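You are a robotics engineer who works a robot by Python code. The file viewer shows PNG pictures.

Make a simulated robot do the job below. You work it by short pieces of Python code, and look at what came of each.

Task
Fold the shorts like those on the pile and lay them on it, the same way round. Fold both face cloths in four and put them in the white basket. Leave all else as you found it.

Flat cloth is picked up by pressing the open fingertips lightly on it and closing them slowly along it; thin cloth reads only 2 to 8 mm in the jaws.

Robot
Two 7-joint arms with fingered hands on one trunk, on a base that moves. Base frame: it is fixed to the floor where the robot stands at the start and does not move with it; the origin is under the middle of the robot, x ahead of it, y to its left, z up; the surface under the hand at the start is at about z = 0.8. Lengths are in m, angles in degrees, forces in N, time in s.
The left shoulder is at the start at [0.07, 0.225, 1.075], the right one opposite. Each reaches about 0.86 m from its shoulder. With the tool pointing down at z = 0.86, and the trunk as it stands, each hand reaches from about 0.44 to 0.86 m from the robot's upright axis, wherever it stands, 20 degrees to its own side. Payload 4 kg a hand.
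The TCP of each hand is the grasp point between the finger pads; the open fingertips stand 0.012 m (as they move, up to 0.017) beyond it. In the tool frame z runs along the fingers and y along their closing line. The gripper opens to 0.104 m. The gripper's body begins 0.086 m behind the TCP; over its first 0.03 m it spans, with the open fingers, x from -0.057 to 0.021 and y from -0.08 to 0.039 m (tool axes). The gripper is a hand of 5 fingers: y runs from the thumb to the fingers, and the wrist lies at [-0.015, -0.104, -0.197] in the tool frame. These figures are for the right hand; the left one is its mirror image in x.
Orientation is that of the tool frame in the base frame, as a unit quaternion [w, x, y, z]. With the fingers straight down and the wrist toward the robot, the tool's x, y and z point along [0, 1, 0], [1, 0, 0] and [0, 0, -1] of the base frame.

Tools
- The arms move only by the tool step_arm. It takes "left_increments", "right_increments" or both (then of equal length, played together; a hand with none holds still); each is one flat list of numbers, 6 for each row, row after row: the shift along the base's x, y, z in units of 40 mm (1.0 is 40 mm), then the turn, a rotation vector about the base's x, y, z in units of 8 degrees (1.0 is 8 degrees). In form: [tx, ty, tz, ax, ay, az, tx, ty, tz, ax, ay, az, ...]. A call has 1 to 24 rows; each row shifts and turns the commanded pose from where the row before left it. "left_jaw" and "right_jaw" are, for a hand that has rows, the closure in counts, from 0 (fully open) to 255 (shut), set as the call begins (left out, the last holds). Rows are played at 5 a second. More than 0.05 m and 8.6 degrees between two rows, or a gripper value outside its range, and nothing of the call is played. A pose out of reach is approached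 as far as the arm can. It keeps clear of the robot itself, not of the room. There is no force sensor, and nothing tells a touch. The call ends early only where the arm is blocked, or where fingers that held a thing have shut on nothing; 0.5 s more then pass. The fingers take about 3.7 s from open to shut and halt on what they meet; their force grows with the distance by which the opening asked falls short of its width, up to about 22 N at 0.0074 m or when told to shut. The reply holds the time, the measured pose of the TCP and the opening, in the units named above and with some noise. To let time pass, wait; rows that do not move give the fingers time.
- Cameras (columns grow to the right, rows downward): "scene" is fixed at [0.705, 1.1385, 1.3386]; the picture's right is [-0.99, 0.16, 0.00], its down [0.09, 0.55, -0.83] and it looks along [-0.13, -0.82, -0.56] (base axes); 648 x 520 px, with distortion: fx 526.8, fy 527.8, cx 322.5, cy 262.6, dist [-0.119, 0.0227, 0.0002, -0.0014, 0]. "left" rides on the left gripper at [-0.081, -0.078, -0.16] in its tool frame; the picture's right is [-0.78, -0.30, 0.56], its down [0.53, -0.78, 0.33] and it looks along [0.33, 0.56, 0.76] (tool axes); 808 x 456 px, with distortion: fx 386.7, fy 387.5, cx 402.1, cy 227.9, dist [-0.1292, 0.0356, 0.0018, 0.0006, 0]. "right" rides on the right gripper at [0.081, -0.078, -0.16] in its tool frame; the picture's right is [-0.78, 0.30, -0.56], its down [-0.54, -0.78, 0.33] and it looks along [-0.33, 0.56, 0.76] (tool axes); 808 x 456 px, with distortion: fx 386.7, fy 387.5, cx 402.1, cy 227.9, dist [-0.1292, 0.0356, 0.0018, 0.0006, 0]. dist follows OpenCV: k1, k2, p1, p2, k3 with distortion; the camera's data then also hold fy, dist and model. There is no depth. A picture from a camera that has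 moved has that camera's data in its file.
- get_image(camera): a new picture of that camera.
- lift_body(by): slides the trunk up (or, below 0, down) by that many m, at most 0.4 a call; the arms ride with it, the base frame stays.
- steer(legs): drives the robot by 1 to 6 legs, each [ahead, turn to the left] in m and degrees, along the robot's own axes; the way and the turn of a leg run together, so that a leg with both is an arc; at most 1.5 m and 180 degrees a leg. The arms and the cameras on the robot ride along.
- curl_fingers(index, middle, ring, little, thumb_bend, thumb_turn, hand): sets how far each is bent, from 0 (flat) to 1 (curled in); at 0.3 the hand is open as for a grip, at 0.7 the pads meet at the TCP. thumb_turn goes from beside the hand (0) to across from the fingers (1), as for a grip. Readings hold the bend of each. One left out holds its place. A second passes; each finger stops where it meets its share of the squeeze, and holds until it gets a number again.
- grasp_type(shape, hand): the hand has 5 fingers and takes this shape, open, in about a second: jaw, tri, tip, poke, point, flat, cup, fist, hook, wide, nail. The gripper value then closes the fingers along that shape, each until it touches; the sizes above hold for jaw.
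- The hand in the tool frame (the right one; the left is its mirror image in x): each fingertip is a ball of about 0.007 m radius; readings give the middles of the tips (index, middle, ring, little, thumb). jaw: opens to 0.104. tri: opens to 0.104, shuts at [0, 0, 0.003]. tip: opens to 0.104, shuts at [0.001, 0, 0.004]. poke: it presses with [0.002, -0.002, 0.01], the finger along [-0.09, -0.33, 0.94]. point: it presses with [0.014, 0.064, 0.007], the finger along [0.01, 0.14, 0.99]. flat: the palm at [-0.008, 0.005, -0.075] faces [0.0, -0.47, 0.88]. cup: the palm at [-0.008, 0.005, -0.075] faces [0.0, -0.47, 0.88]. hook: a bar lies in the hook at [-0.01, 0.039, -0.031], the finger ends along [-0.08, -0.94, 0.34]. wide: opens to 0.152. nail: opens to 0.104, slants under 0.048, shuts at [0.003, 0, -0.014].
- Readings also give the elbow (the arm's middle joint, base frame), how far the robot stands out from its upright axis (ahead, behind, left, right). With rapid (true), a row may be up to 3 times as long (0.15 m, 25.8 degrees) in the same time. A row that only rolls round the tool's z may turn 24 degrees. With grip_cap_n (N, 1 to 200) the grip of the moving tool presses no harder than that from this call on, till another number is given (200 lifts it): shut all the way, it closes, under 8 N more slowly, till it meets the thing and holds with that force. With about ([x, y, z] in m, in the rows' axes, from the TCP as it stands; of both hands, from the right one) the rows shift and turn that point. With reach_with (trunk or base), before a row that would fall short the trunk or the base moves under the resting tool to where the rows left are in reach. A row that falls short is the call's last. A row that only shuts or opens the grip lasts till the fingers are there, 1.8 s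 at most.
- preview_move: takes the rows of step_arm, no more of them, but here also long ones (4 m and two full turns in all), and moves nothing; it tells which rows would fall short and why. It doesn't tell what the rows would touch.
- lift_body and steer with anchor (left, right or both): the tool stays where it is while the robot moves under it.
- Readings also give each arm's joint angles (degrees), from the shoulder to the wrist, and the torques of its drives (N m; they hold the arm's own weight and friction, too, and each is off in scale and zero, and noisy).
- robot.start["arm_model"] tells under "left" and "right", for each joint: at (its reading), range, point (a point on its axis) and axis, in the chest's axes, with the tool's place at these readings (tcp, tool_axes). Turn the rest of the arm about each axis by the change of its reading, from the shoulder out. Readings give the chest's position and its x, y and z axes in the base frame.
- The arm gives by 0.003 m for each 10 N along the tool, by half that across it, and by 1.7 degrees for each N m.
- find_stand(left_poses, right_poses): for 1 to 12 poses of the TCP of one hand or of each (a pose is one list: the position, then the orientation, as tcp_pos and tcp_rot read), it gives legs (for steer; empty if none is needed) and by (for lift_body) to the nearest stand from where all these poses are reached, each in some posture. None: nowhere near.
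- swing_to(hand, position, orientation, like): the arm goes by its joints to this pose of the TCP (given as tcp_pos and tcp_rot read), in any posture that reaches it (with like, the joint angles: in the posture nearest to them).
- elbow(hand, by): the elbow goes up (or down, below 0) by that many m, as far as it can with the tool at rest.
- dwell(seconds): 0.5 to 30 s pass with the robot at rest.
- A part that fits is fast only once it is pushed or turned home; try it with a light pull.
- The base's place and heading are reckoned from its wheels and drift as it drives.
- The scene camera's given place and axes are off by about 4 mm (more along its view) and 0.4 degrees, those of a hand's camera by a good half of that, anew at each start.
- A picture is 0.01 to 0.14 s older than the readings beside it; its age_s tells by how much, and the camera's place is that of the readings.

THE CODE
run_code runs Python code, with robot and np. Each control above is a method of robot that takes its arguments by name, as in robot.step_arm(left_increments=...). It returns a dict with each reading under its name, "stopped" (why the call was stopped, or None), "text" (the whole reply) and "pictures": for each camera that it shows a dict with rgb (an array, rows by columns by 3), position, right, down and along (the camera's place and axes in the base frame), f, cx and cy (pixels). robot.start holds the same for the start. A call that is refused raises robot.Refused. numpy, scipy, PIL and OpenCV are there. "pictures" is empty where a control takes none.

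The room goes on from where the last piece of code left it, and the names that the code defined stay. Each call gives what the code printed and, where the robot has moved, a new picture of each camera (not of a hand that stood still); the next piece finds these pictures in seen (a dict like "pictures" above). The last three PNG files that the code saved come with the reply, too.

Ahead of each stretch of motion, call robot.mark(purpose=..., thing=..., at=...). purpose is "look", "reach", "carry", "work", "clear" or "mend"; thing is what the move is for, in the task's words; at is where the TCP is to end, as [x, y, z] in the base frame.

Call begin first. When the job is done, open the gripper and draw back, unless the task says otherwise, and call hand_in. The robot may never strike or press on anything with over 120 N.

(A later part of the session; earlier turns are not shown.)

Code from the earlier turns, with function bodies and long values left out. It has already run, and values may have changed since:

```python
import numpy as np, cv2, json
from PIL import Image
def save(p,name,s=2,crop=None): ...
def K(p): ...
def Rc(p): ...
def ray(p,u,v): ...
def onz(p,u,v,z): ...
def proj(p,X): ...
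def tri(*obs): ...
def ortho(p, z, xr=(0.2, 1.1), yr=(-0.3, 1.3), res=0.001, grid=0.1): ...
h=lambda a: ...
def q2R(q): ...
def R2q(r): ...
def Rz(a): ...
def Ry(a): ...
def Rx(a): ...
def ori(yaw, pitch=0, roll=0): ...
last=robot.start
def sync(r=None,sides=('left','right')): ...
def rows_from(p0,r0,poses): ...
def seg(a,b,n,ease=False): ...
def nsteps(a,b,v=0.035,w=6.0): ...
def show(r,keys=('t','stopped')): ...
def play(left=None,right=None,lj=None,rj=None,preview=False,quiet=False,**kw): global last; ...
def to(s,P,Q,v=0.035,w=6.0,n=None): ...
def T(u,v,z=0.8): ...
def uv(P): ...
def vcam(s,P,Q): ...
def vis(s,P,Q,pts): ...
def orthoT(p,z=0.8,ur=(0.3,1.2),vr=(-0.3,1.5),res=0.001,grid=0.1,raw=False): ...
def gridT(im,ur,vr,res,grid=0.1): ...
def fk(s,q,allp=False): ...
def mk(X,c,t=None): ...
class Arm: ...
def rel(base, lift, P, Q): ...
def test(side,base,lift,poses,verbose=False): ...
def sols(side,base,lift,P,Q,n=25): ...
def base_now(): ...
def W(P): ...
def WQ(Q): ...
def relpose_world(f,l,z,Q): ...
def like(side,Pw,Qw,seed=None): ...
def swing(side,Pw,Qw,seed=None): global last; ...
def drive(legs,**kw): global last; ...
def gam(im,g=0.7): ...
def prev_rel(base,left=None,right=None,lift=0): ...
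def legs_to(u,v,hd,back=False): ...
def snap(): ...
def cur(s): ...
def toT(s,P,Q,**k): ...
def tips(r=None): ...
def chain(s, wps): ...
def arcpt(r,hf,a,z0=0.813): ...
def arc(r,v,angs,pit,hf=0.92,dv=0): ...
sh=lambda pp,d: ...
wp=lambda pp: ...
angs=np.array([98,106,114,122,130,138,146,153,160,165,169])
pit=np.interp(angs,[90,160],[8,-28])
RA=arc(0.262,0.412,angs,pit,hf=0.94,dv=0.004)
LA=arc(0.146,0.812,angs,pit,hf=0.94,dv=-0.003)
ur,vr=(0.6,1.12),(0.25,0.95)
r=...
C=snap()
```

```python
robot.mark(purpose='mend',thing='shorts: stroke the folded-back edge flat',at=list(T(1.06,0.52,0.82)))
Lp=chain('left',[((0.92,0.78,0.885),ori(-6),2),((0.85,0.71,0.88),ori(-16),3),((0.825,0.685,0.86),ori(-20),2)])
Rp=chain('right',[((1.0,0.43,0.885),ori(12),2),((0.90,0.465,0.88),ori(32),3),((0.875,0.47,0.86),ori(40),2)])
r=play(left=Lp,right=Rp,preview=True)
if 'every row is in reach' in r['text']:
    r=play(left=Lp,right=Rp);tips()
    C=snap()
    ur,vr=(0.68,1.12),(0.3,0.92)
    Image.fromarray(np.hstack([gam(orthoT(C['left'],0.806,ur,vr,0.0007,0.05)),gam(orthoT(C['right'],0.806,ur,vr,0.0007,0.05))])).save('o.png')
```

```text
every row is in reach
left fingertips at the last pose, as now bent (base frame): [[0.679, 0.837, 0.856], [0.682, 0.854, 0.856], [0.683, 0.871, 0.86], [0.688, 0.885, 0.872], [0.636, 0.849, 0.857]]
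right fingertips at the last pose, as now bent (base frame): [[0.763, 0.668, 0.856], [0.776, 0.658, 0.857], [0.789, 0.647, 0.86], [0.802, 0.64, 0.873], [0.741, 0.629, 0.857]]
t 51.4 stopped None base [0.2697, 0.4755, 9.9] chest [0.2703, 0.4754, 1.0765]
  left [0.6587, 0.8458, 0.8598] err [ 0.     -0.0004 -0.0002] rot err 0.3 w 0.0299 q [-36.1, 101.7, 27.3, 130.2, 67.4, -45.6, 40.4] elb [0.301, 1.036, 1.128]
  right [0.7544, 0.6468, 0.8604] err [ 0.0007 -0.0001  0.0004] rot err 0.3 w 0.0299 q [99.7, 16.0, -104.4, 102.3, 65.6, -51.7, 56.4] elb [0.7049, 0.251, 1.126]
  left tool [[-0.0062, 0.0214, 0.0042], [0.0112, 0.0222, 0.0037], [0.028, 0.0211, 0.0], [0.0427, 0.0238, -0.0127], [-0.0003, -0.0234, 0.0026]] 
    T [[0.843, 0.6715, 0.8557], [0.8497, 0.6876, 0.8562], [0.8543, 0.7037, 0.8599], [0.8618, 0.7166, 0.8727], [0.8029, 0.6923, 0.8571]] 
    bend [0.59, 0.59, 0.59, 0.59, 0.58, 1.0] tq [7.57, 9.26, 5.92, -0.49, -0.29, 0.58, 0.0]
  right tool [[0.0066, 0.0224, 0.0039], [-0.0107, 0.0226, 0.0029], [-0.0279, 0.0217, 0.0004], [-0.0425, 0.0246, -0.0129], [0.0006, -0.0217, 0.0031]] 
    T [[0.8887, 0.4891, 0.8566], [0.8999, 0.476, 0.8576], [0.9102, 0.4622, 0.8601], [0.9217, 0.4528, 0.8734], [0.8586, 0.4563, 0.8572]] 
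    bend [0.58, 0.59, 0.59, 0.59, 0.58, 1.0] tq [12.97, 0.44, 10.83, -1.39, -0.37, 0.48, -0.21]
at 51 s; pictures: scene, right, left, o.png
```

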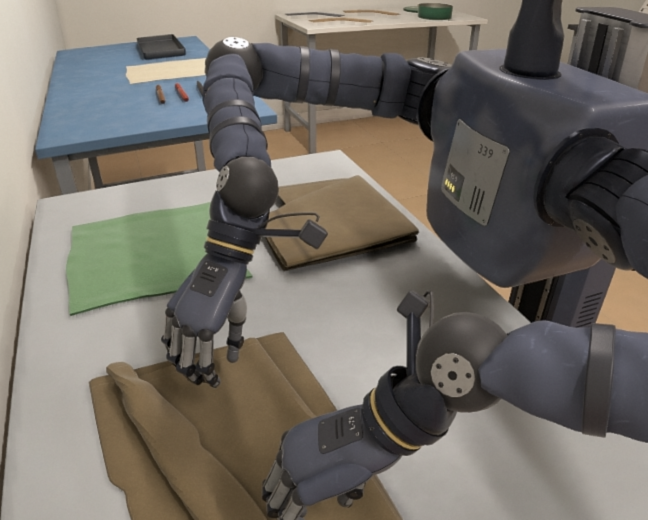

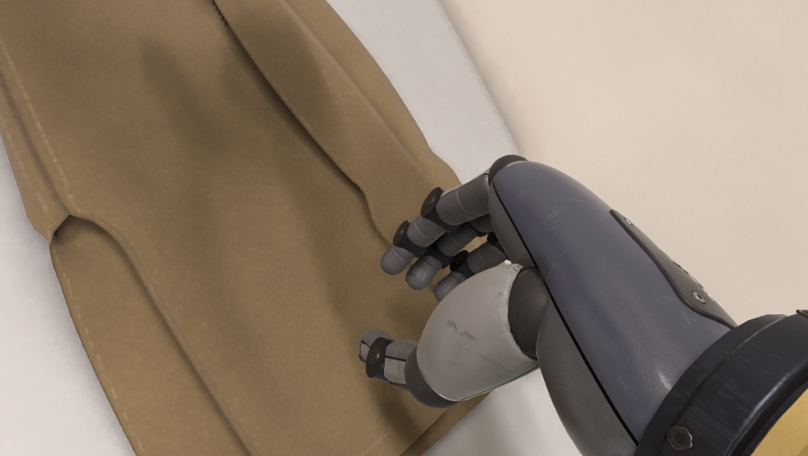

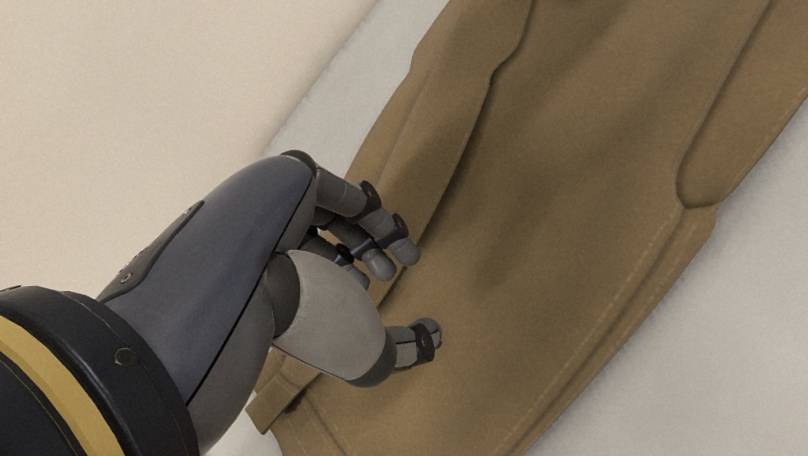

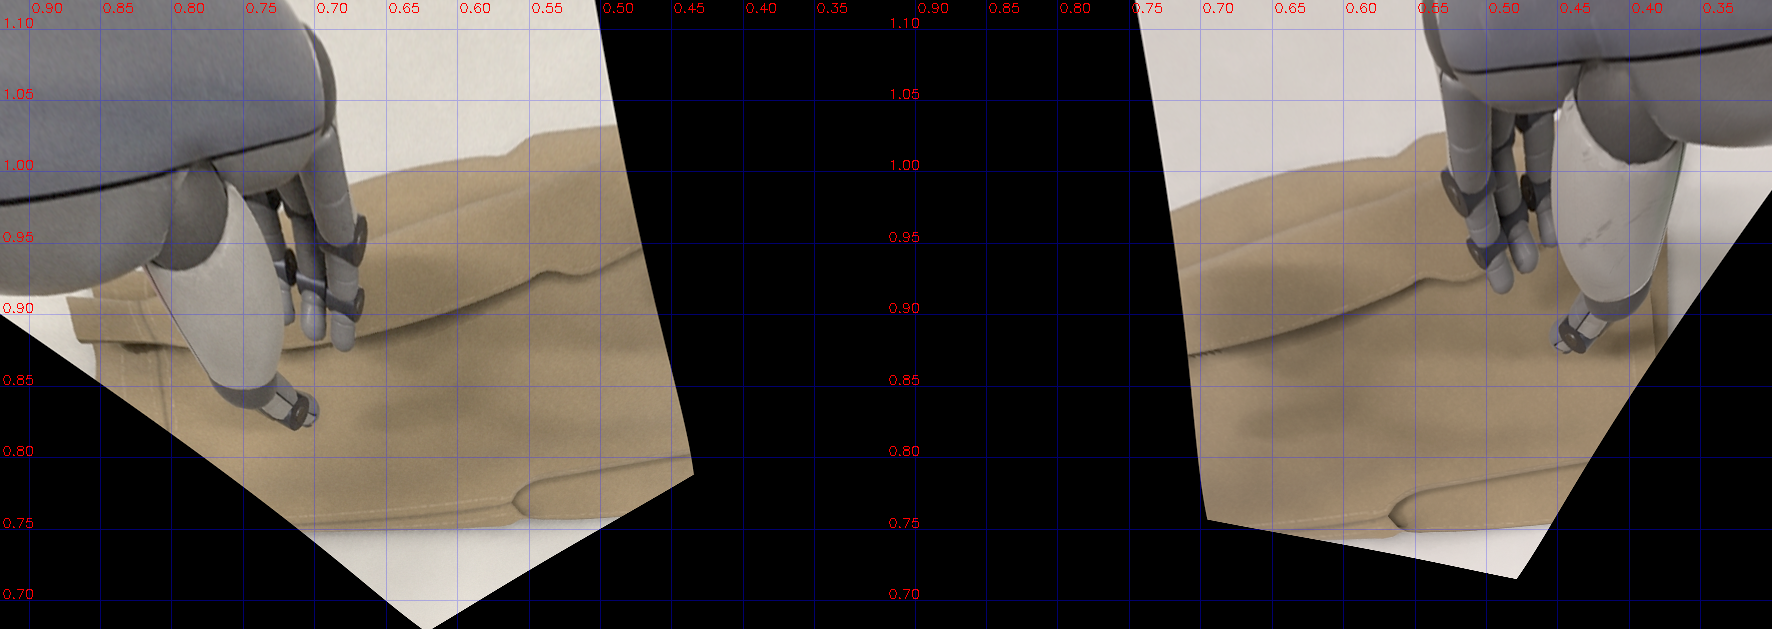

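```python
X,e=tri((C['left'],492,76),(C['right'],361,190));print('notch',uv(X),e)
X,e=tri((C['left'],684,208),(C['right'],71,214));print('crotch',uv(X),e)
zs=0.8185
Lp=chain('left',[((0.828,0.686,0.83),ori(-20,1),2),((0.836,0.688,zs),ori(-20,1.5),2),((0.92,0.712,zs),ori(-20,1.5),7)])
Rp=chain('right',[((0.878,0.47,0.83),ori(40,1),2),((0.886,0.472,zs),ori(40,1),2),((0.97,0.495,zs),ori(40,1),7)])
r=play(left=Lp,right=Rp);tips()
```

```text
notch [0.9228 0.5436 0.8105] [0.0009, 0.0009]
crotch [0.7633 0.5655 0.8173] [0.0033, 0.0033]
t 54.0 stopped None base [0.2697, 0.4755, 9.9] chest [0.2704, 0.4754, 1.0748]
  left [0.7462, 0.8924, 0.818] err [ 0.0006 -0.0005 -0.0005] rot err 0.1 w 0.0299 q [-50.5, 118.6, 27.1, 108.7, 74.2, -24.3, 36.9] elb [0.386, 1.015, 1.167]
  right [0.8414, 0.6918, 0.8183] err [ 0.0003  0.0001 -0.0002] rot err 0.5 w 0.0299 q [93.1, 6.4, -105.7, 75.6, 74.4, -43.4, 37.8] elb [0.707, 0.307, 1.087]
  left tool [[-0.0062, 0.0214, 0.0042], [0.0112, 0.0222, 0.0037], [0.0284, 0.0218, -0.0008], [0.0427, 0.0238, -0.0127], [-0.0003, -0.0234, 0.0026]] 
    T [[0.9385, 0.6981, 0.8144], [0.9452, 0.7142, 0.8149], [0.9506, 0.7305, 0.8194], [0.9571, 0.7434, 0.8314], [0.8984, 0.7191, 0.8148]] 
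    bend [0.59, 0.59, 0.59, 0.59, 0.58, 1.0] tq [11.13, 6.17, 6.09, -0.95, -0.24, 0.47, 0.06]
  right tool [[0.0066, 0.0224, 0.0039], [-0.0107, 0.0226, 0.0029], [-0.0279, 0.0217, 0.0004], [-0.0425, 0.0246, -0.0129], [0.0006, -0.0217, 0.0031]] 
    T [[0.9833, 0.5144, 0.8146], [0.9945, 0.5013, 0.8156], [1.0049, 0.4875, 0.818], [1.0164, 0.478, 0.8313], [0.9533, 0.4816, 0.815]] 
    bend [0.59, 0.59, 0.6, 0.59, 0.58, 1.0] tq [14.82, 0.85, 10.57, 0.19, -0.49, 0.69, -0.07]
at 54 s; pictures: scene, right, left
```

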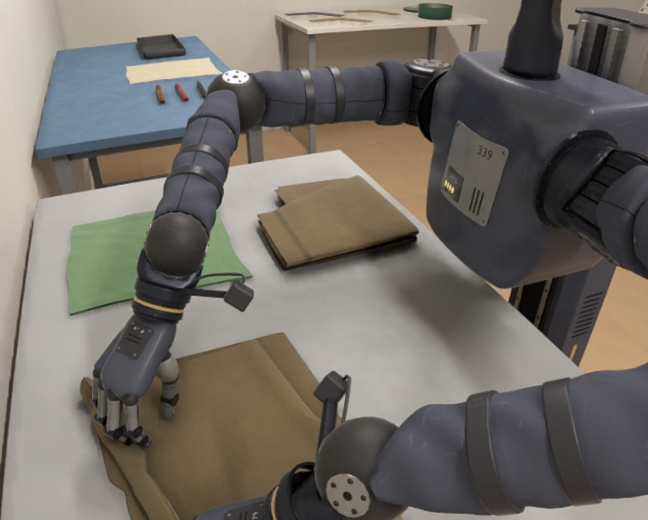

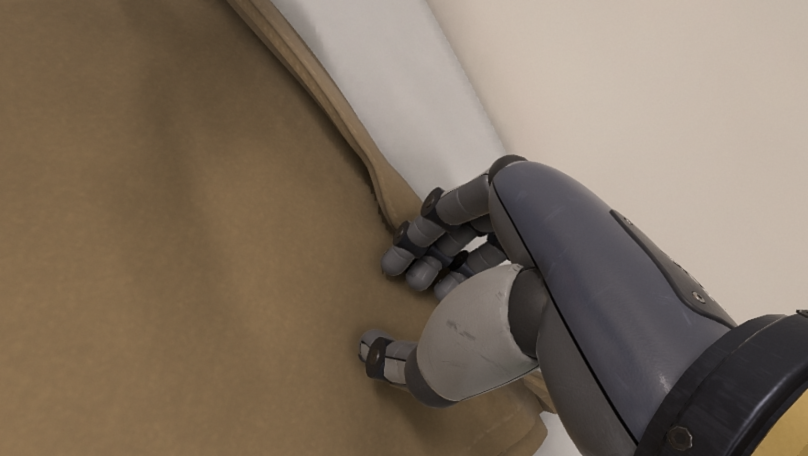

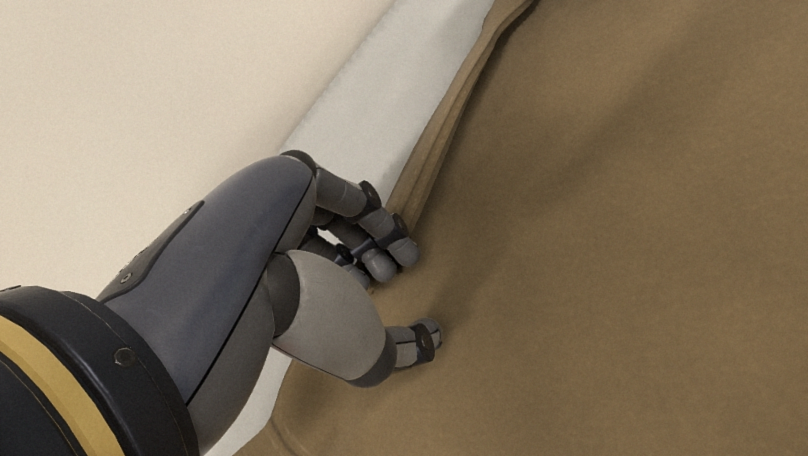

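```python
Lp=chain('left',[((1.01,0.735,zs),ori(-20,1.5),6),((1.02,0.738,0.84),ori(-15,0),1),((0.98,0.74,0.90),ori(-5,0),3)])
Rp=chain('right',[((1.052,0.512,zs),ori(40,1),6),((1.055,0.512,0.84),ori(42,0),1),((1.02,0.50,0.90),ori(50,0),3)])
r=play(left=Lp,right=Rp,preview=True)
if 'every row is in reach' in r['text']:
    r=play(left=Lp,right=Rp)
    C=snap()
    save(gam(C['scene']['rgb'],0.7),'s.png',4,(20,260,400,520))
```

```text
every row is in reach
left fingertips at the last pose, as now bent (base frame): [[0.82, 0.93, 0.896], [0.819, 0.947, 0.896], [0.816, 0.964, 0.9], [0.817, 0.978, 0.912], [0.775, 0.93, 0.897]]
right fingertips at the last pose, as now bent (base frame): [[0.894, 0.73, 0.896], [0.909, 0.722, 0.897], [0.923, 0.713, 0.9], [0.937, 0.709, 0.913], [0.879, 0.688, 0.897]]
t 57.2 stopped None base [0.2697, 0.4755, 9.9] chest [0.2703, 0.4755, 1.0759]
  left [0.7984, 0.9322, 0.9003] err [ 0.0002 -0.001   0.0003] rot err 0.1 w 0.0299 q [-43.0, 129.0, 25.9, 97.4, 92.2, -32.3, 38.4] elb [0.412, 0.9839, 1.22]
  right [0.8886, 0.7073, 0.9003] err [-0.0002 -0.0001  0.0003] rot err 0.2 w 0.0289 q [90.4, 1.5, -86.3, 56.0, 86.5, -56.1, 2.7] elb [0.702, 0.336, 1.08]
at 57 s; pictures: scene, right, left, s.png
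```

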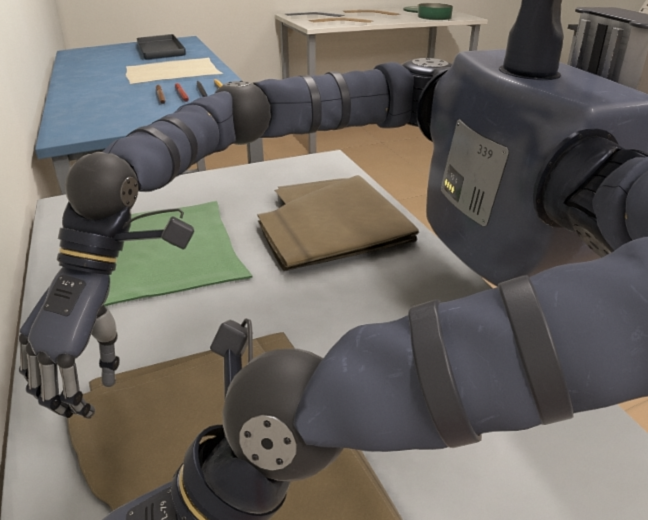

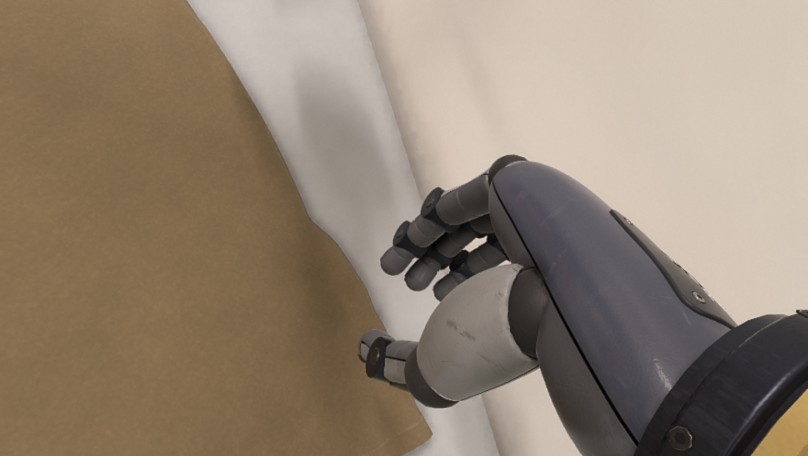

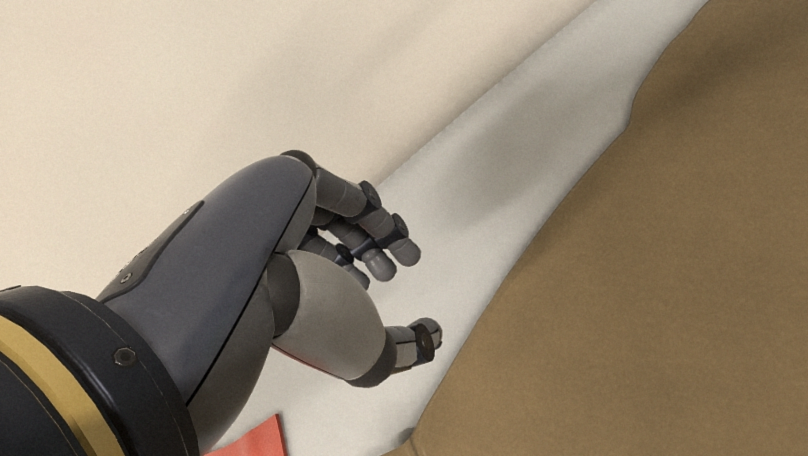

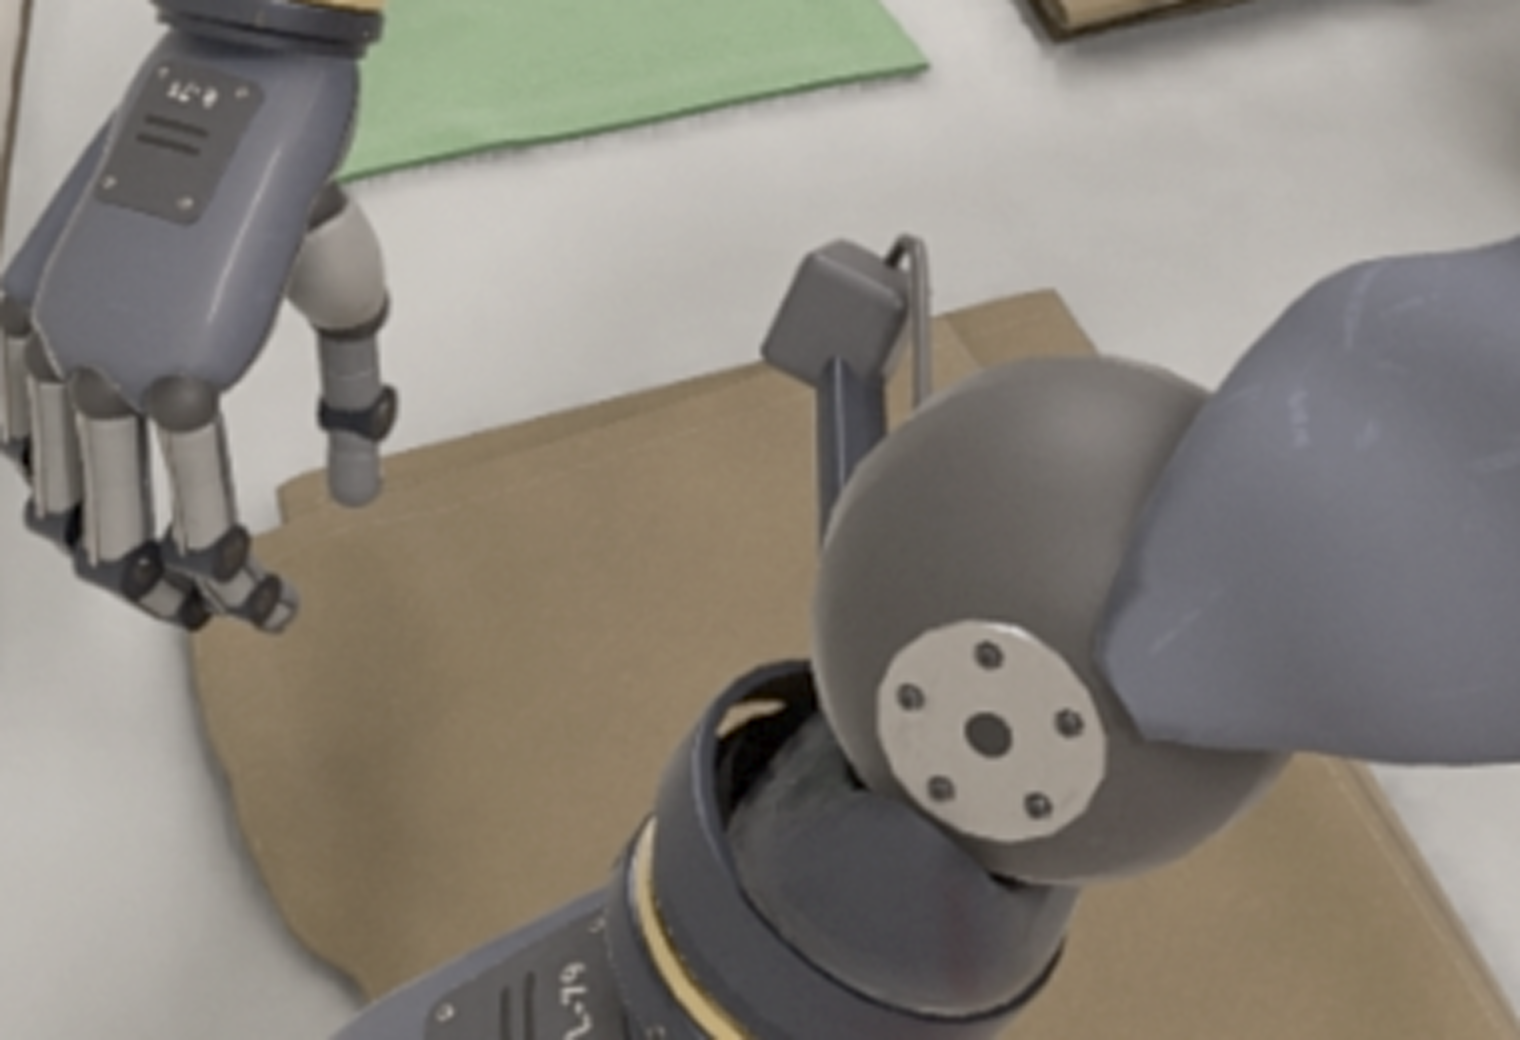

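```python
ur,vr=(0.68,1.14),(0.3,0.92)
Image.fromarray(np.hstack([gam(orthoT(C['left'],0.804,ur,vr,0.0007,0.05)),gam(orthoT(C['right'],0.804,ur,vr,0.0007,0.05))])).save('o.png')
Image.fromarray(gam(orthoT(C['scene'],0.804,ur,vr,0.0007,0.05))).save('o2.png')
X,e=tri((C['left'],627,127),(C['right'],312,221));print('notch',uv(X),e)
```

```text
notch [1.0384 0.5788 0.7981] [0.0022, 0.0022]
at 57 s; pictures: o.png, o2.png
```

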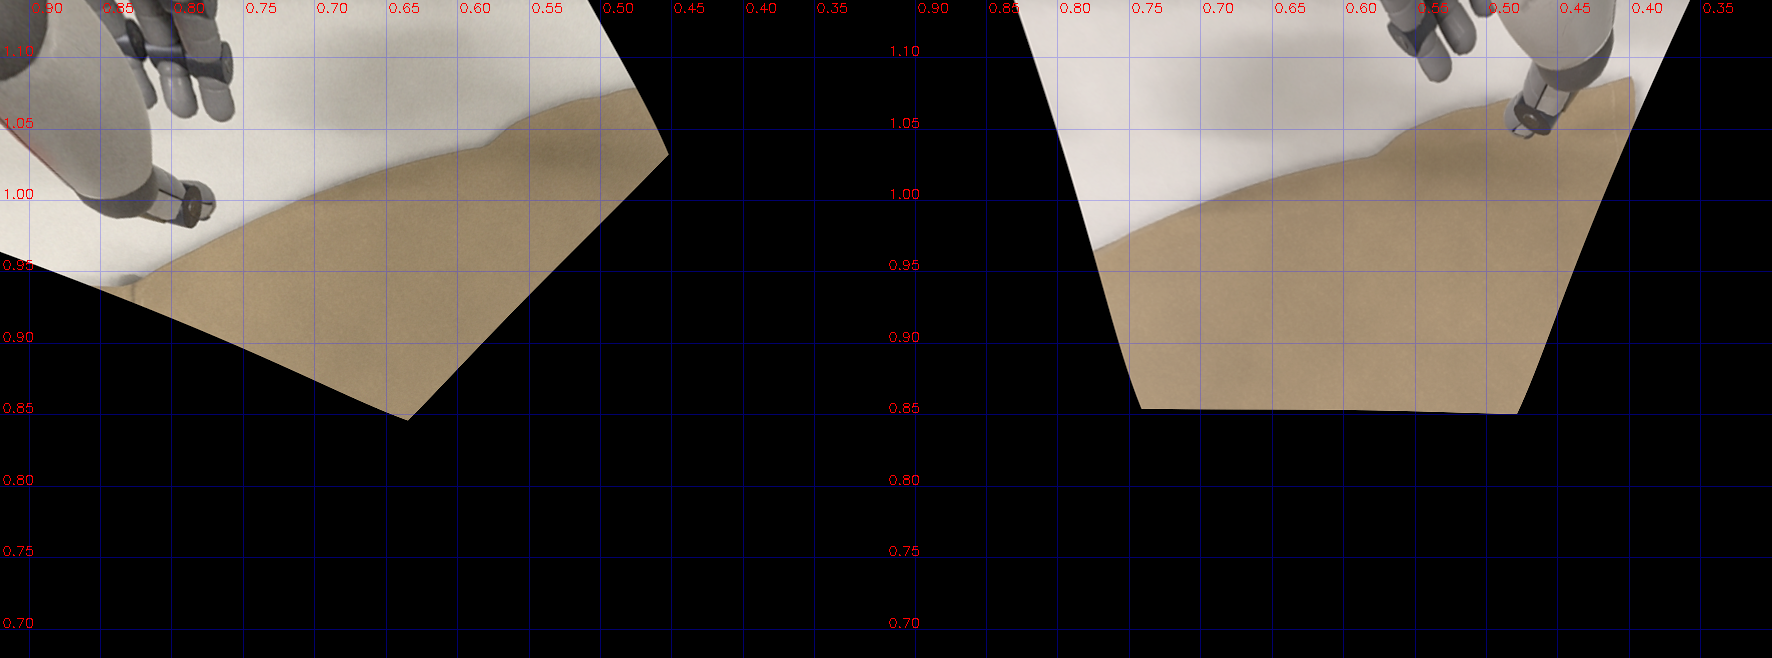

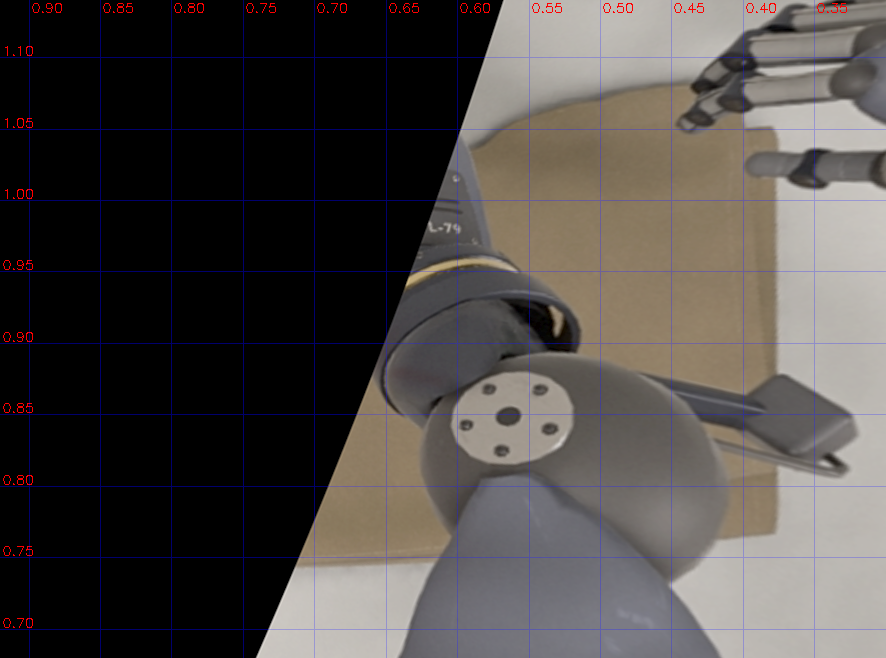

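```python
robot.mark(purpose='mend',thing='shorts: draw the top leg square on the lower one',at=list(T(0.82,0.43,0.814)))
Lp=chain('left',[((0.75,0.70,0.95),ori(-5),8)])
Rp=chain('right',[((0.90,0.45,0.865),ori(38,0),4),((0.862,0.437,0.83),ori(35,1),2),((0.858,0.436,0.8138),ori(35,1),3)])
r=play(left=Lp,right=Rp);tips()
CA=snap()
r=play(right=chain('right',[((0.844,0.433,0.8138),ori(34,1),3)]))
CB=snap()
ur,vr=(0.68,1.14),(0.3,0.76)
Image.fromarray(np.hstack([gam(orthoT(c['scene'],0.804,ur,vr,0.0006,0.05)) for c in(CA,CB)])).save('o.png')
Image.fromarray(np.hstack([gam(orthoT(c['left'],0.804,ur,vr,0.0006,0.05)) for c in(CA,CB)])).save('o2.png')
```

```text
t 59.6 stopped None base [0.2697, 0.4755, 9.9] chest [0.2698, 0.4752, 1.0767]
  left [0.584, 0.8449, 0.9513] err [0.0018 0.0002 0.0013] rot err 0.2 w 0.0299 q [22.1, 113.4, -13.1, 144.0, 81.1, -53.4, 54.7] elb [0.216, 1.004, 1.202]
  right [0.7441, 0.6096, 0.8161] err [-0.0003 -0.0005  0.0023] rot err 0.3 w 0.0289 q [88.4, 22.7, -100.1, 109.8, 51.3, -58.5, 62.7] elb [0.705, 0.214, 1.064]
  left tool [[-0.0062, 0.0214, 0.0042], [0.0112, 0.0222, 0.0037], [0.0284, 0.0218, -0.0008], [0.0427, 0.0238, -0.0127], [-0.0003, -0.0234, 0.0026]] 
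    T [[0.7726, 0.6917, 0.9471], [0.7749, 0.709, 0.9477], [0.776, 0.7262, 0.9522], [0.7792, 0.7402, 0.9642], [0.7285, 0.7015, 0.9486]] 
    bend [0.59, 0.59, 0.59, 0.59, 0.58, 1.0] tq [4.48, 10.28, 4.5, -2.24, -0.42, 0.43, 0.08]
  right tool [[0.0066, 0.0224, 0.0039], [-0.0107, 0.0218, 0.0043], [-0.0275, 0.0213, 0.0011], [-0.0425, 0.0246, -0.0129], [0.0006, -0.0217, 0.0031]] 
    T [[0.8722, 0.4539, 0.8127], [0.8817, 0.4395, 0.8122], [0.8909, 0.4254, 0.8153], [0.902, 0.4148, 0.8293], [0.8396, 0.4236, 0.8126]] 
    bend [0.59, 0.59, 0.58, 0.59, 0.58, 1.0] tq [11.47, -1.11, 9.19, 1.43, -0.23, 0.34, -0.05]
t 60.7 stopped None base [0.2697, 0.4755, 9.9] chest [0.2699, 0.4753, 1.0766]
  left [0.5835, 0.8448, 0.951] err [0.0013 0.0001 0.001 ] rot err 0.1 w 0.0299 q [22.3, 113.5, -13.2, 144.1, 81.2, -53.4, 54.7] elb [0.215, 1.003, 1.202]
  right [0.7316, 0.6042, 0.8158] err [0.0003 0.0001 0.002 ] rot err 0.2 w 0.0286 q [88.1, 23.2, -100.0, 112.9, 49.3, -61.0, 65.8] elb [0.704, 0.2109, 1.063]
at 61 s; pictures: scene, right, left, o.png, o2.png
```

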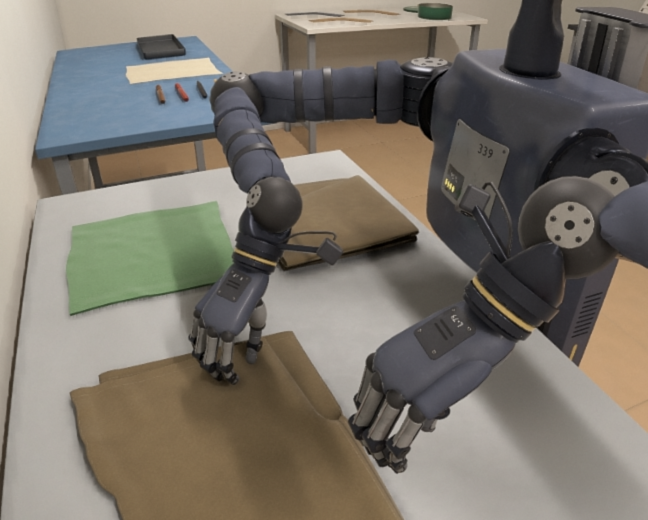

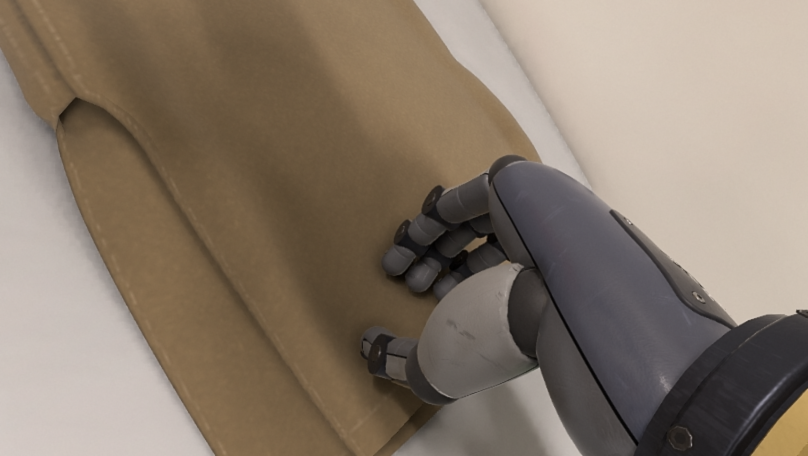

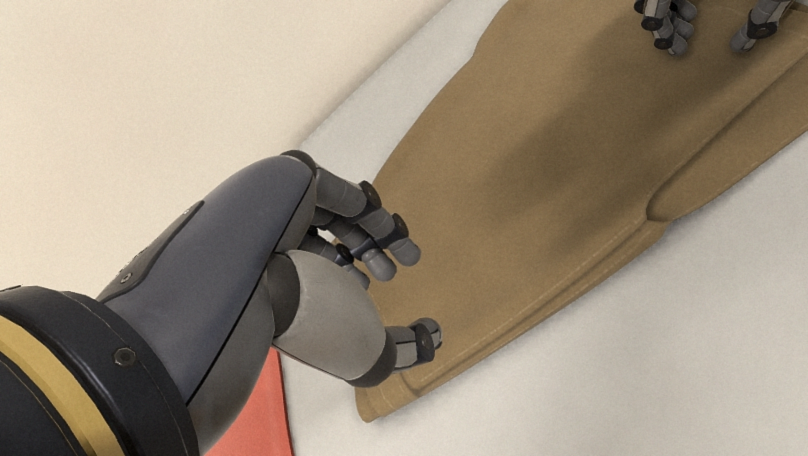

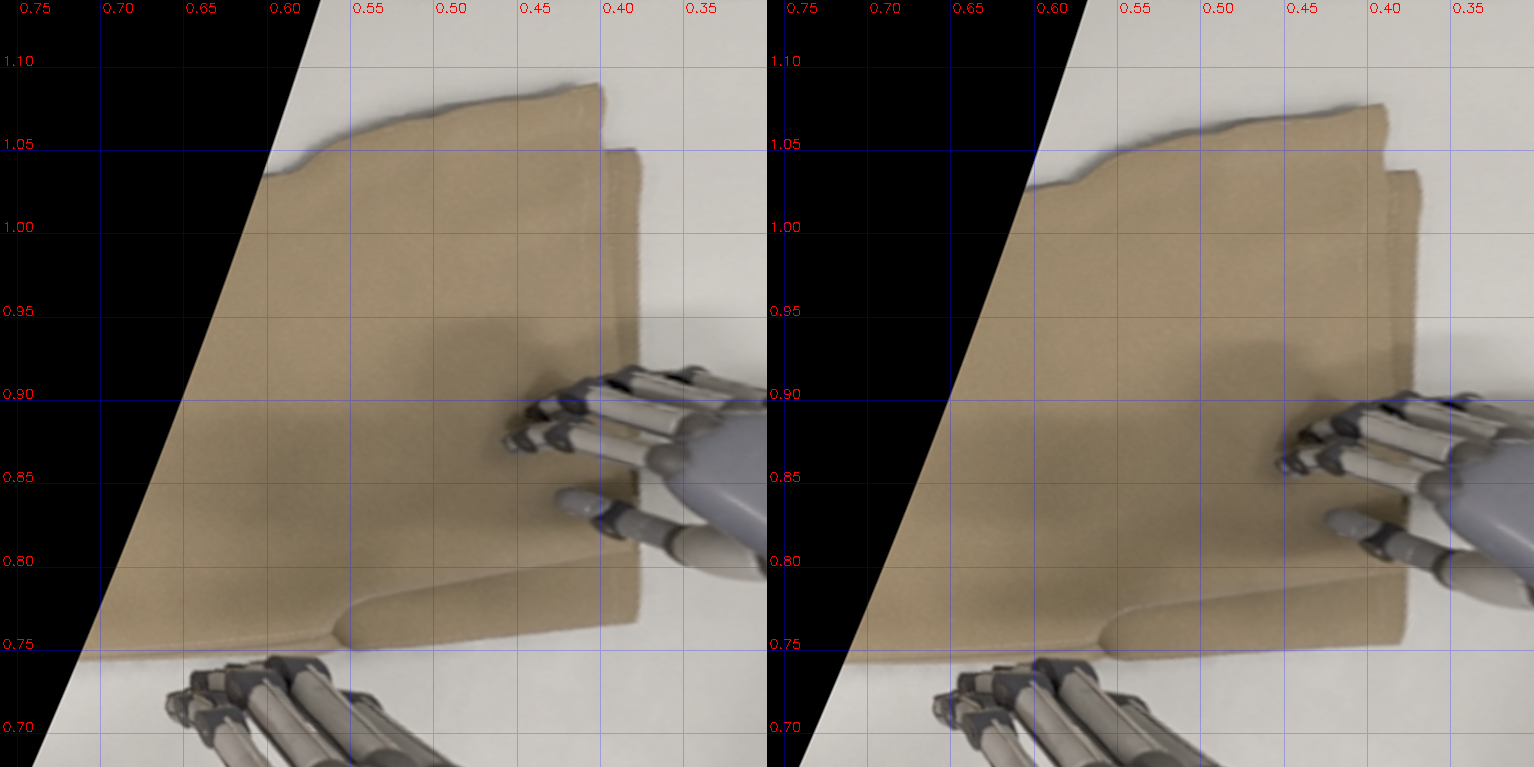

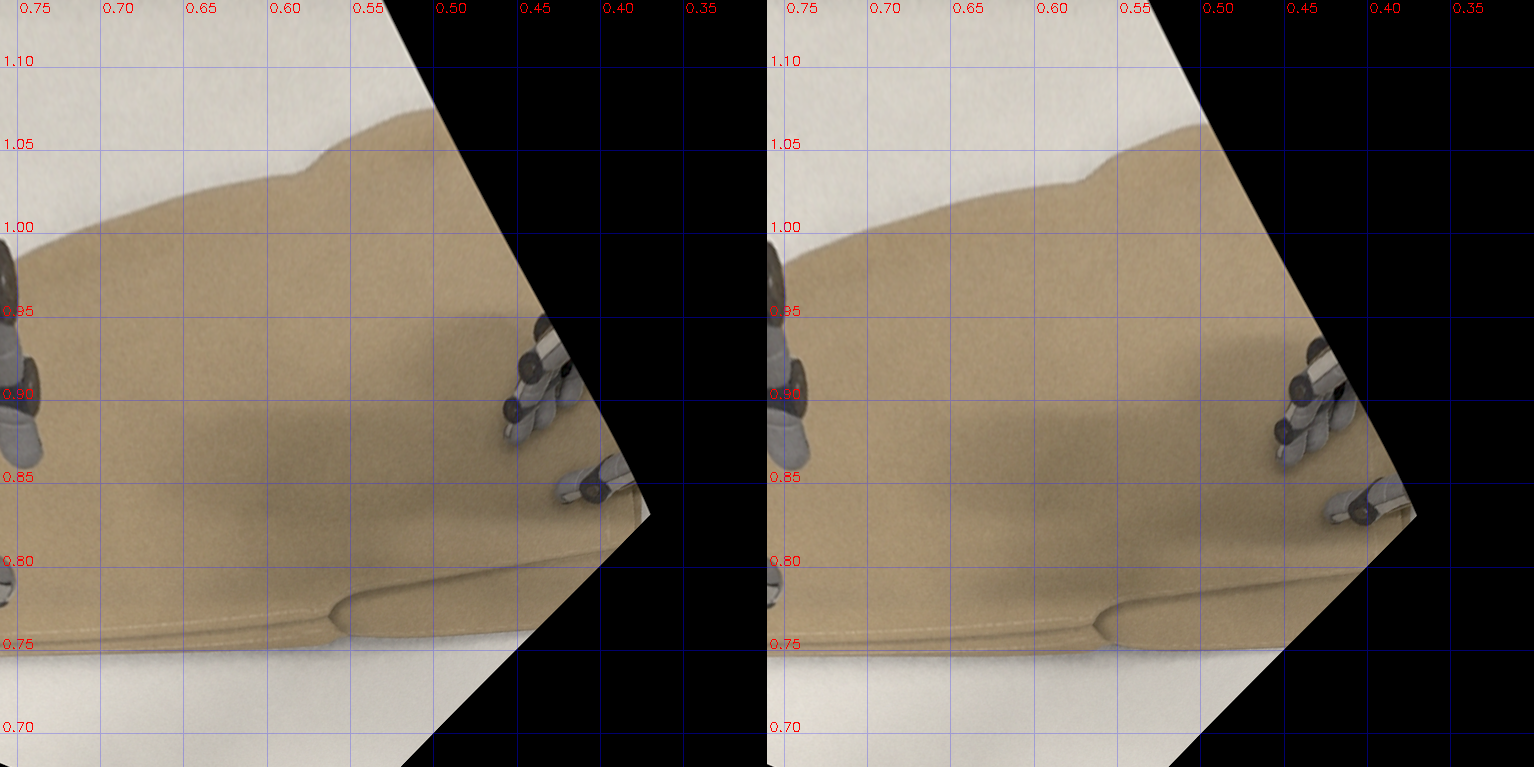

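```python
Qr=ori(15,8)
th=Qr.apply([0.0006,-0.0217,0.0031])
Pr=np.array([1.015,0.374,0.83])-th
Rp=chain('right',[((0.85,0.43,0.84),ori(33,2),2),((0.97,0.39,0.85),ori(20,6),4),(Pr,Qr,3)])
Lp=chain('left',[((0.76,0.66,0.94),ori(-12),2),((0.80,0.52,0.89),ori(-40),4),((0.828,0.44,0.845),ori(-50,1),4)])
r=play(left=Lp,right=Rp,preview=True)
def tipview(C,s,z=0.803,half=0.09,res=0.00025):
    P=np.array(last[s+'_tcp_pos']);Q=q2R(last[s+'_tcp_rot']);c=uv(P)
    ur,vr=(c[0]-half,c[0]+half),(c[1]-half,c[1]+half)
    im=gam(orthoT(C[s],z,ur,vr,res,0.02))
    for t in last[s+'_fingertips']:
        a=uv(P+Q.apply(t));cv2.circle(im,(int((vr[1]-a[1])/res),int((ur[1]-a[0])/res)),int(0.007/res),(0,255,0),1)
    n=int(2*half/res)-1;return im[:n,:n]
if 'every row is in reach' in r['text']:
    r=play(left=Lp,right=Rp);tips();C=snap()
    Image.fromarray(np.hstack([tipview(C,'left'),tipview(C,'right')])).save('o.png')
```

```text
left hand would fall short: row 1 (row 1: joint 4 at its end (1 is at the shoulder); short by 0.022 m and 3.0 degrees; another posture of the arm reaches the last pose; with reach_with the robot looks for a place from which the rows are in reach)
left fingertips at the last pose, as now bent (base frame): [[0.727, 0.59, 0.841], [0.738, 0.603, 0.841], [0.749, 0.616, 0.845], [0.759, 0.626, 0.857], [0.696, 0.621, 0.841]]
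right fingertips at the last pose, as now bent (base frame): [[0.947, 0.608, 0.836], [0.954, 0.593, 0.835], [0.963, 0.578, 0.838], [0.969, 0.565, 0.852], [0.912, 0.583, 0.83]]
at 61 s; pictures: scene
```

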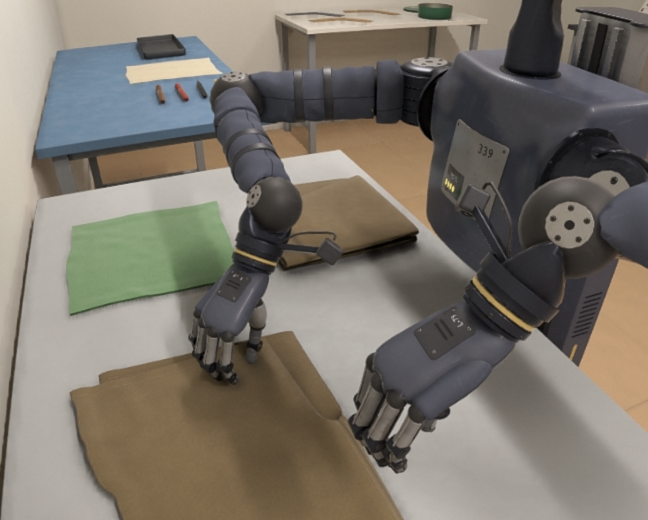

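```python
Lp=chain('left',[((0.80,0.66,0.94),ori(-12),2),((0.83,0.53,0.89),ori(-40),4),((0.828,0.44,0.845),ori(-50,1),4)])
r=play(left=Lp,right=Rp,preview=True)
if 'every row is in reach' in r['text']:
    r=play(left=Lp,right=Rp);tips();C=snap()
    Image.fromarray(np.hstack([tipview(C,'left'),tipview(C,'right')])).save('o.png')
```

```text
every row is in reach
left fingertips at the last pose, as now bent (base frame): [[0.727, 0.589, 0.841], [0.738, 0.602, 0.841], [0.749, 0.616, 0.845], [0.758, 0.626, 0.857], [0.696, 0.621, 0.841]]
right fingertips at the last pose, as now bent (base frame): [[0.947, 0.608, 0.836], [0.954, 0.593, 0.835], [0.963, 0.578, 0.838], [0.969, 0.565, 0.852], [0.912, 0.583, 0.83]]
t 64.0 stopped None base [0.2697, 0.4755, 9.9] chest [0.2702, 0.4754, 1.0767]
  left [0.7135, 0.6068, 0.8452] err [-0.0007 -0.0007  0.0002] rot err 0.4 w 0.0299 q [-60.6, 146.6, 48.5, 123.2, 59.8, -29.4, 60.3] elb [0.519, 0.92, 1.205]
  right [0.9299, 0.5915, 0.8365] err [-0.0001 -0.0009  0.0004] rot err 0.1 w 0.0286 q [88.5, 19.4, -98.3, 81.2, 51.3, -52.7, 60.8] elb [0.707, 0.233, 1.066]
  left tool [[-0.0062, 0.0214, 0.0042], [0.0112, 0.0222, 0.0037], [0.0284, 0.0218, -0.0008], [0.0427, 0.0238, -0.0127], [-0.0003, -0.0234, 0.0026]] 
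    T [[0.8362, 0.419, 0.8414], [0.85, 0.4296, 0.842], [0.8629, 0.4409, 0.8466], [0.875, 0.4487, 0.8586], [0.812, 0.4572, 0.8422]] 
    bend [0.59, 0.59, 0.59, 0.59, 0.58, 1.0] tq [13.3, 1.87, 5.56, -1.61, -0.37, 0.41, -0.01]
  right tool [[0.0065, 0.0218, 0.0041], [-0.0114, 0.0225, 0.004], [-0.0275, 0.0213, 0.0011], [-0.0425, 0.0246, -0.0129], [-0.0003, -0.0225, 0.0022]] 
    T [[1.0549, 0.39, 0.8354], [1.0602, 0.3729, 0.8356], [1.0629, 0.357, 0.8384], [1.068, 0.3428, 0.8527], [1.0141, 0.372, 0.8312]] 
    bend [0.58, 0.59, 0.58, 0.59, 0.59, 1.0] tq [16.0, 0.44, 11.13, 0.22, -0.6, 0.45, -0.11]
at 64 s; pictures: scene, right, left, o.png
```

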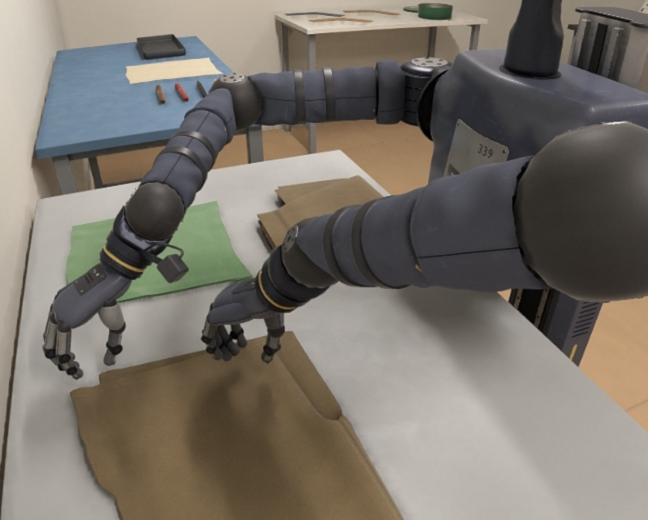

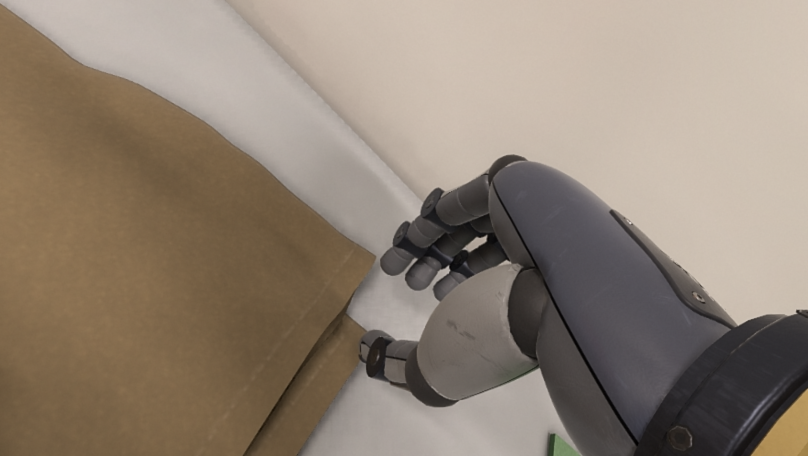

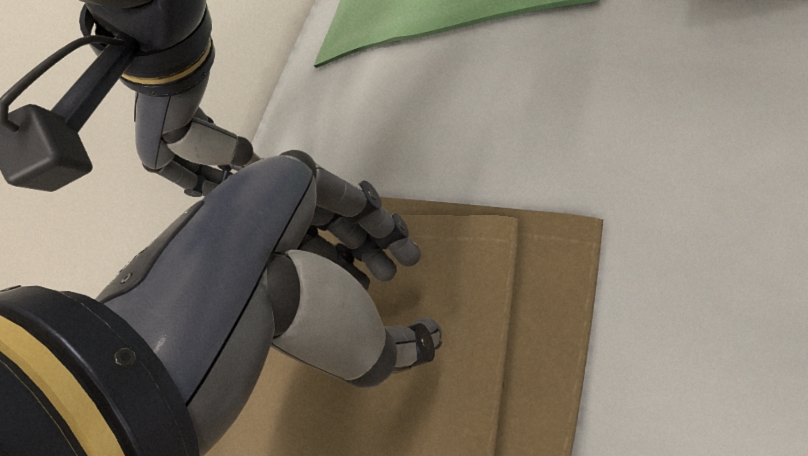

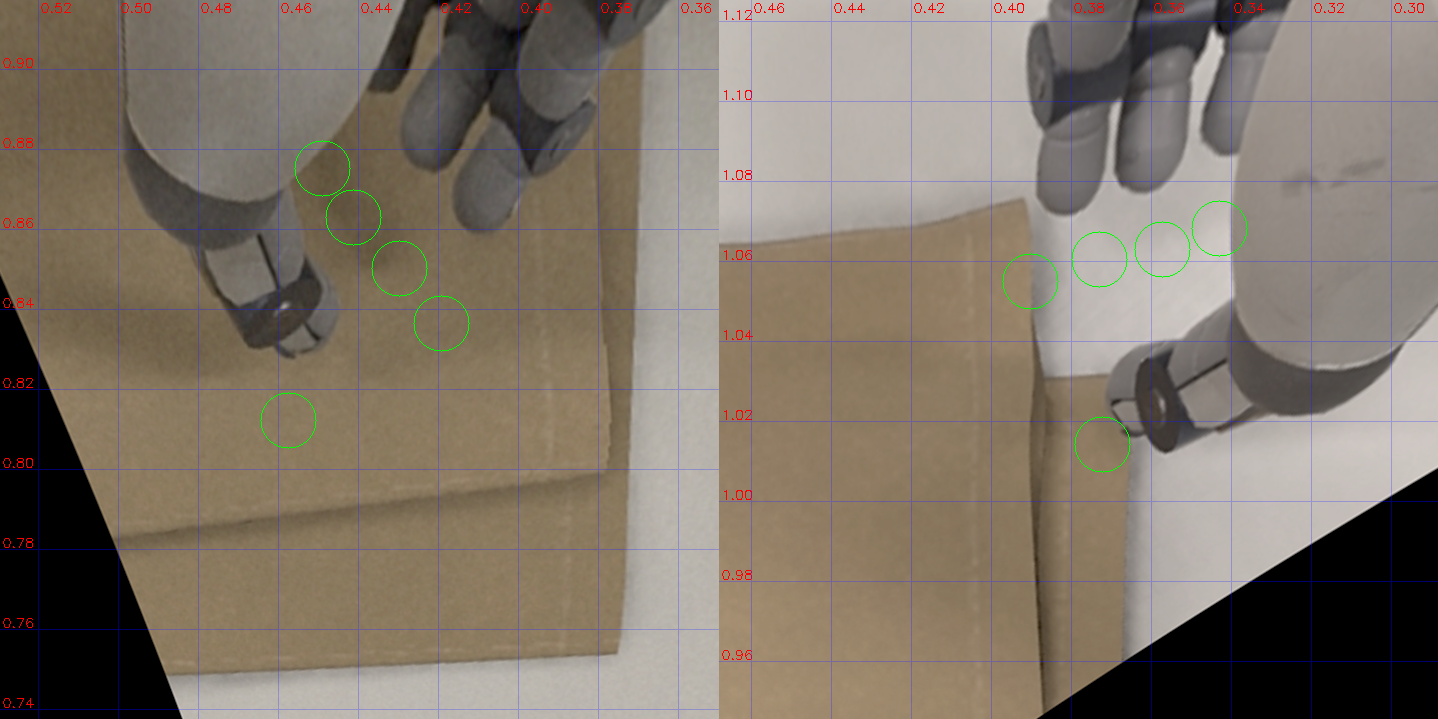

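```python
Qr=ori(6,14)
Pr=np.array([1.016,0.372,0.8062])-Qr.apply([-0.0003,-0.0225,0.0022])
Rp=chain('right',[(Pr,Qr,4),(Pr,Qr,6)])
Lp=chain('left',[((0.828,0.44,0.822),ori(-50,1),3),((0.828,0.44,0.8148),ori(-50,1),3),((0.810,0.436,0.8148),ori(-52.2,1),4)])
r=play(left=Lp,right=Rp,preview=True)
if 'every row is in reach' in r['text']:
    r=play(left=Lp,right=Rp);tips();C=snap()
    Image.fromarray(np.hstack([tipview(C,'left'),tipview(C,'right')])).save('o.png')
```

```text
every row is in reach
left fingertips at the last pose, as now bent (base frame): [[0.71, 0.581, 0.811], [0.721, 0.594, 0.811], [0.732, 0.607, 0.815], [0.742, 0.617, 0.827], [0.68, 0.614, 0.811]]
right fingertips at the last pose, as now bent (base frame): [[0.952, 0.601, 0.815], [0.957, 0.585, 0.815], [0.962, 0.569, 0.818], [0.965, 0.555, 0.832], [0.913, 0.582, 0.805]]
t 66.5 stopped None base [0.2697, 0.4755, 9.9] chest [0.2695, 0.4752, 1.0767]
  left [0.6969, 0.5996, 0.8155] err [-0.0006 -0.0002  0.0007] rot err 0.3 w 0.0296 q [-66.7, 145.9, 49.7, 124.8, 50.6, -31.0, 64.5] elb [0.529, 0.925, 1.176]
  right [0.9319, 0.5882, 0.8187] err [-0.0006 -0.0003  0.0049] rot err 0.2 w 0.0292 q [84.6, 18.9, -98.6, 84.7, 35.0, -58.8, 78.1] elb [0.706, 0.235, 1.044]
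  left tool [[-0.0062, 0.0214, 0.0042], [0.0112, 0.0222, 0.0037], [0.0284, 0.0218, -0.0008], [0.0427, 0.0238, -0.0127], [0.0006, -0.0224, 0.0032]] 
    T [[0.8177, 0.4152, 0.8117], [0.8319, 0.4253, 0.8122], [0.8452, 0.4363, 0.8166], [0.8576, 0.4437, 0.8286], [0.7961, 0.4539, 0.8119]] 
    bend [0.59, 0.59, 0.59, 0.59, 0.58, 1.0] tq [12.44, 1.17, 5.01, -0.2, -0.1, 0.49, 0.07]
  right tool [[0.0065, 0.0218, 0.0041], [-0.0114, 0.0225, 0.004], [-0.0275, 0.0213, 0.0011], [-0.0425, 0.0246, -0.0129], [-0.0003, -0.0225, 0.0022]] 
    T [[1.0578, 0.3831, 0.82], [1.0603, 0.3653, 0.8203], [1.0601, 0.3491, 0.8228], [1.0614, 0.3341, 0.8371], [1.0153, 0.3719, 0.8111]] 
    bend [0.58, 0.59, 0.58, 0.59, 0.58, 1.0] tq [12.85, -0.28, 7.43, 0.71, -0.24, 0.19, -0.09]
at 66 s; pictures: scene, right, left, o.png
```

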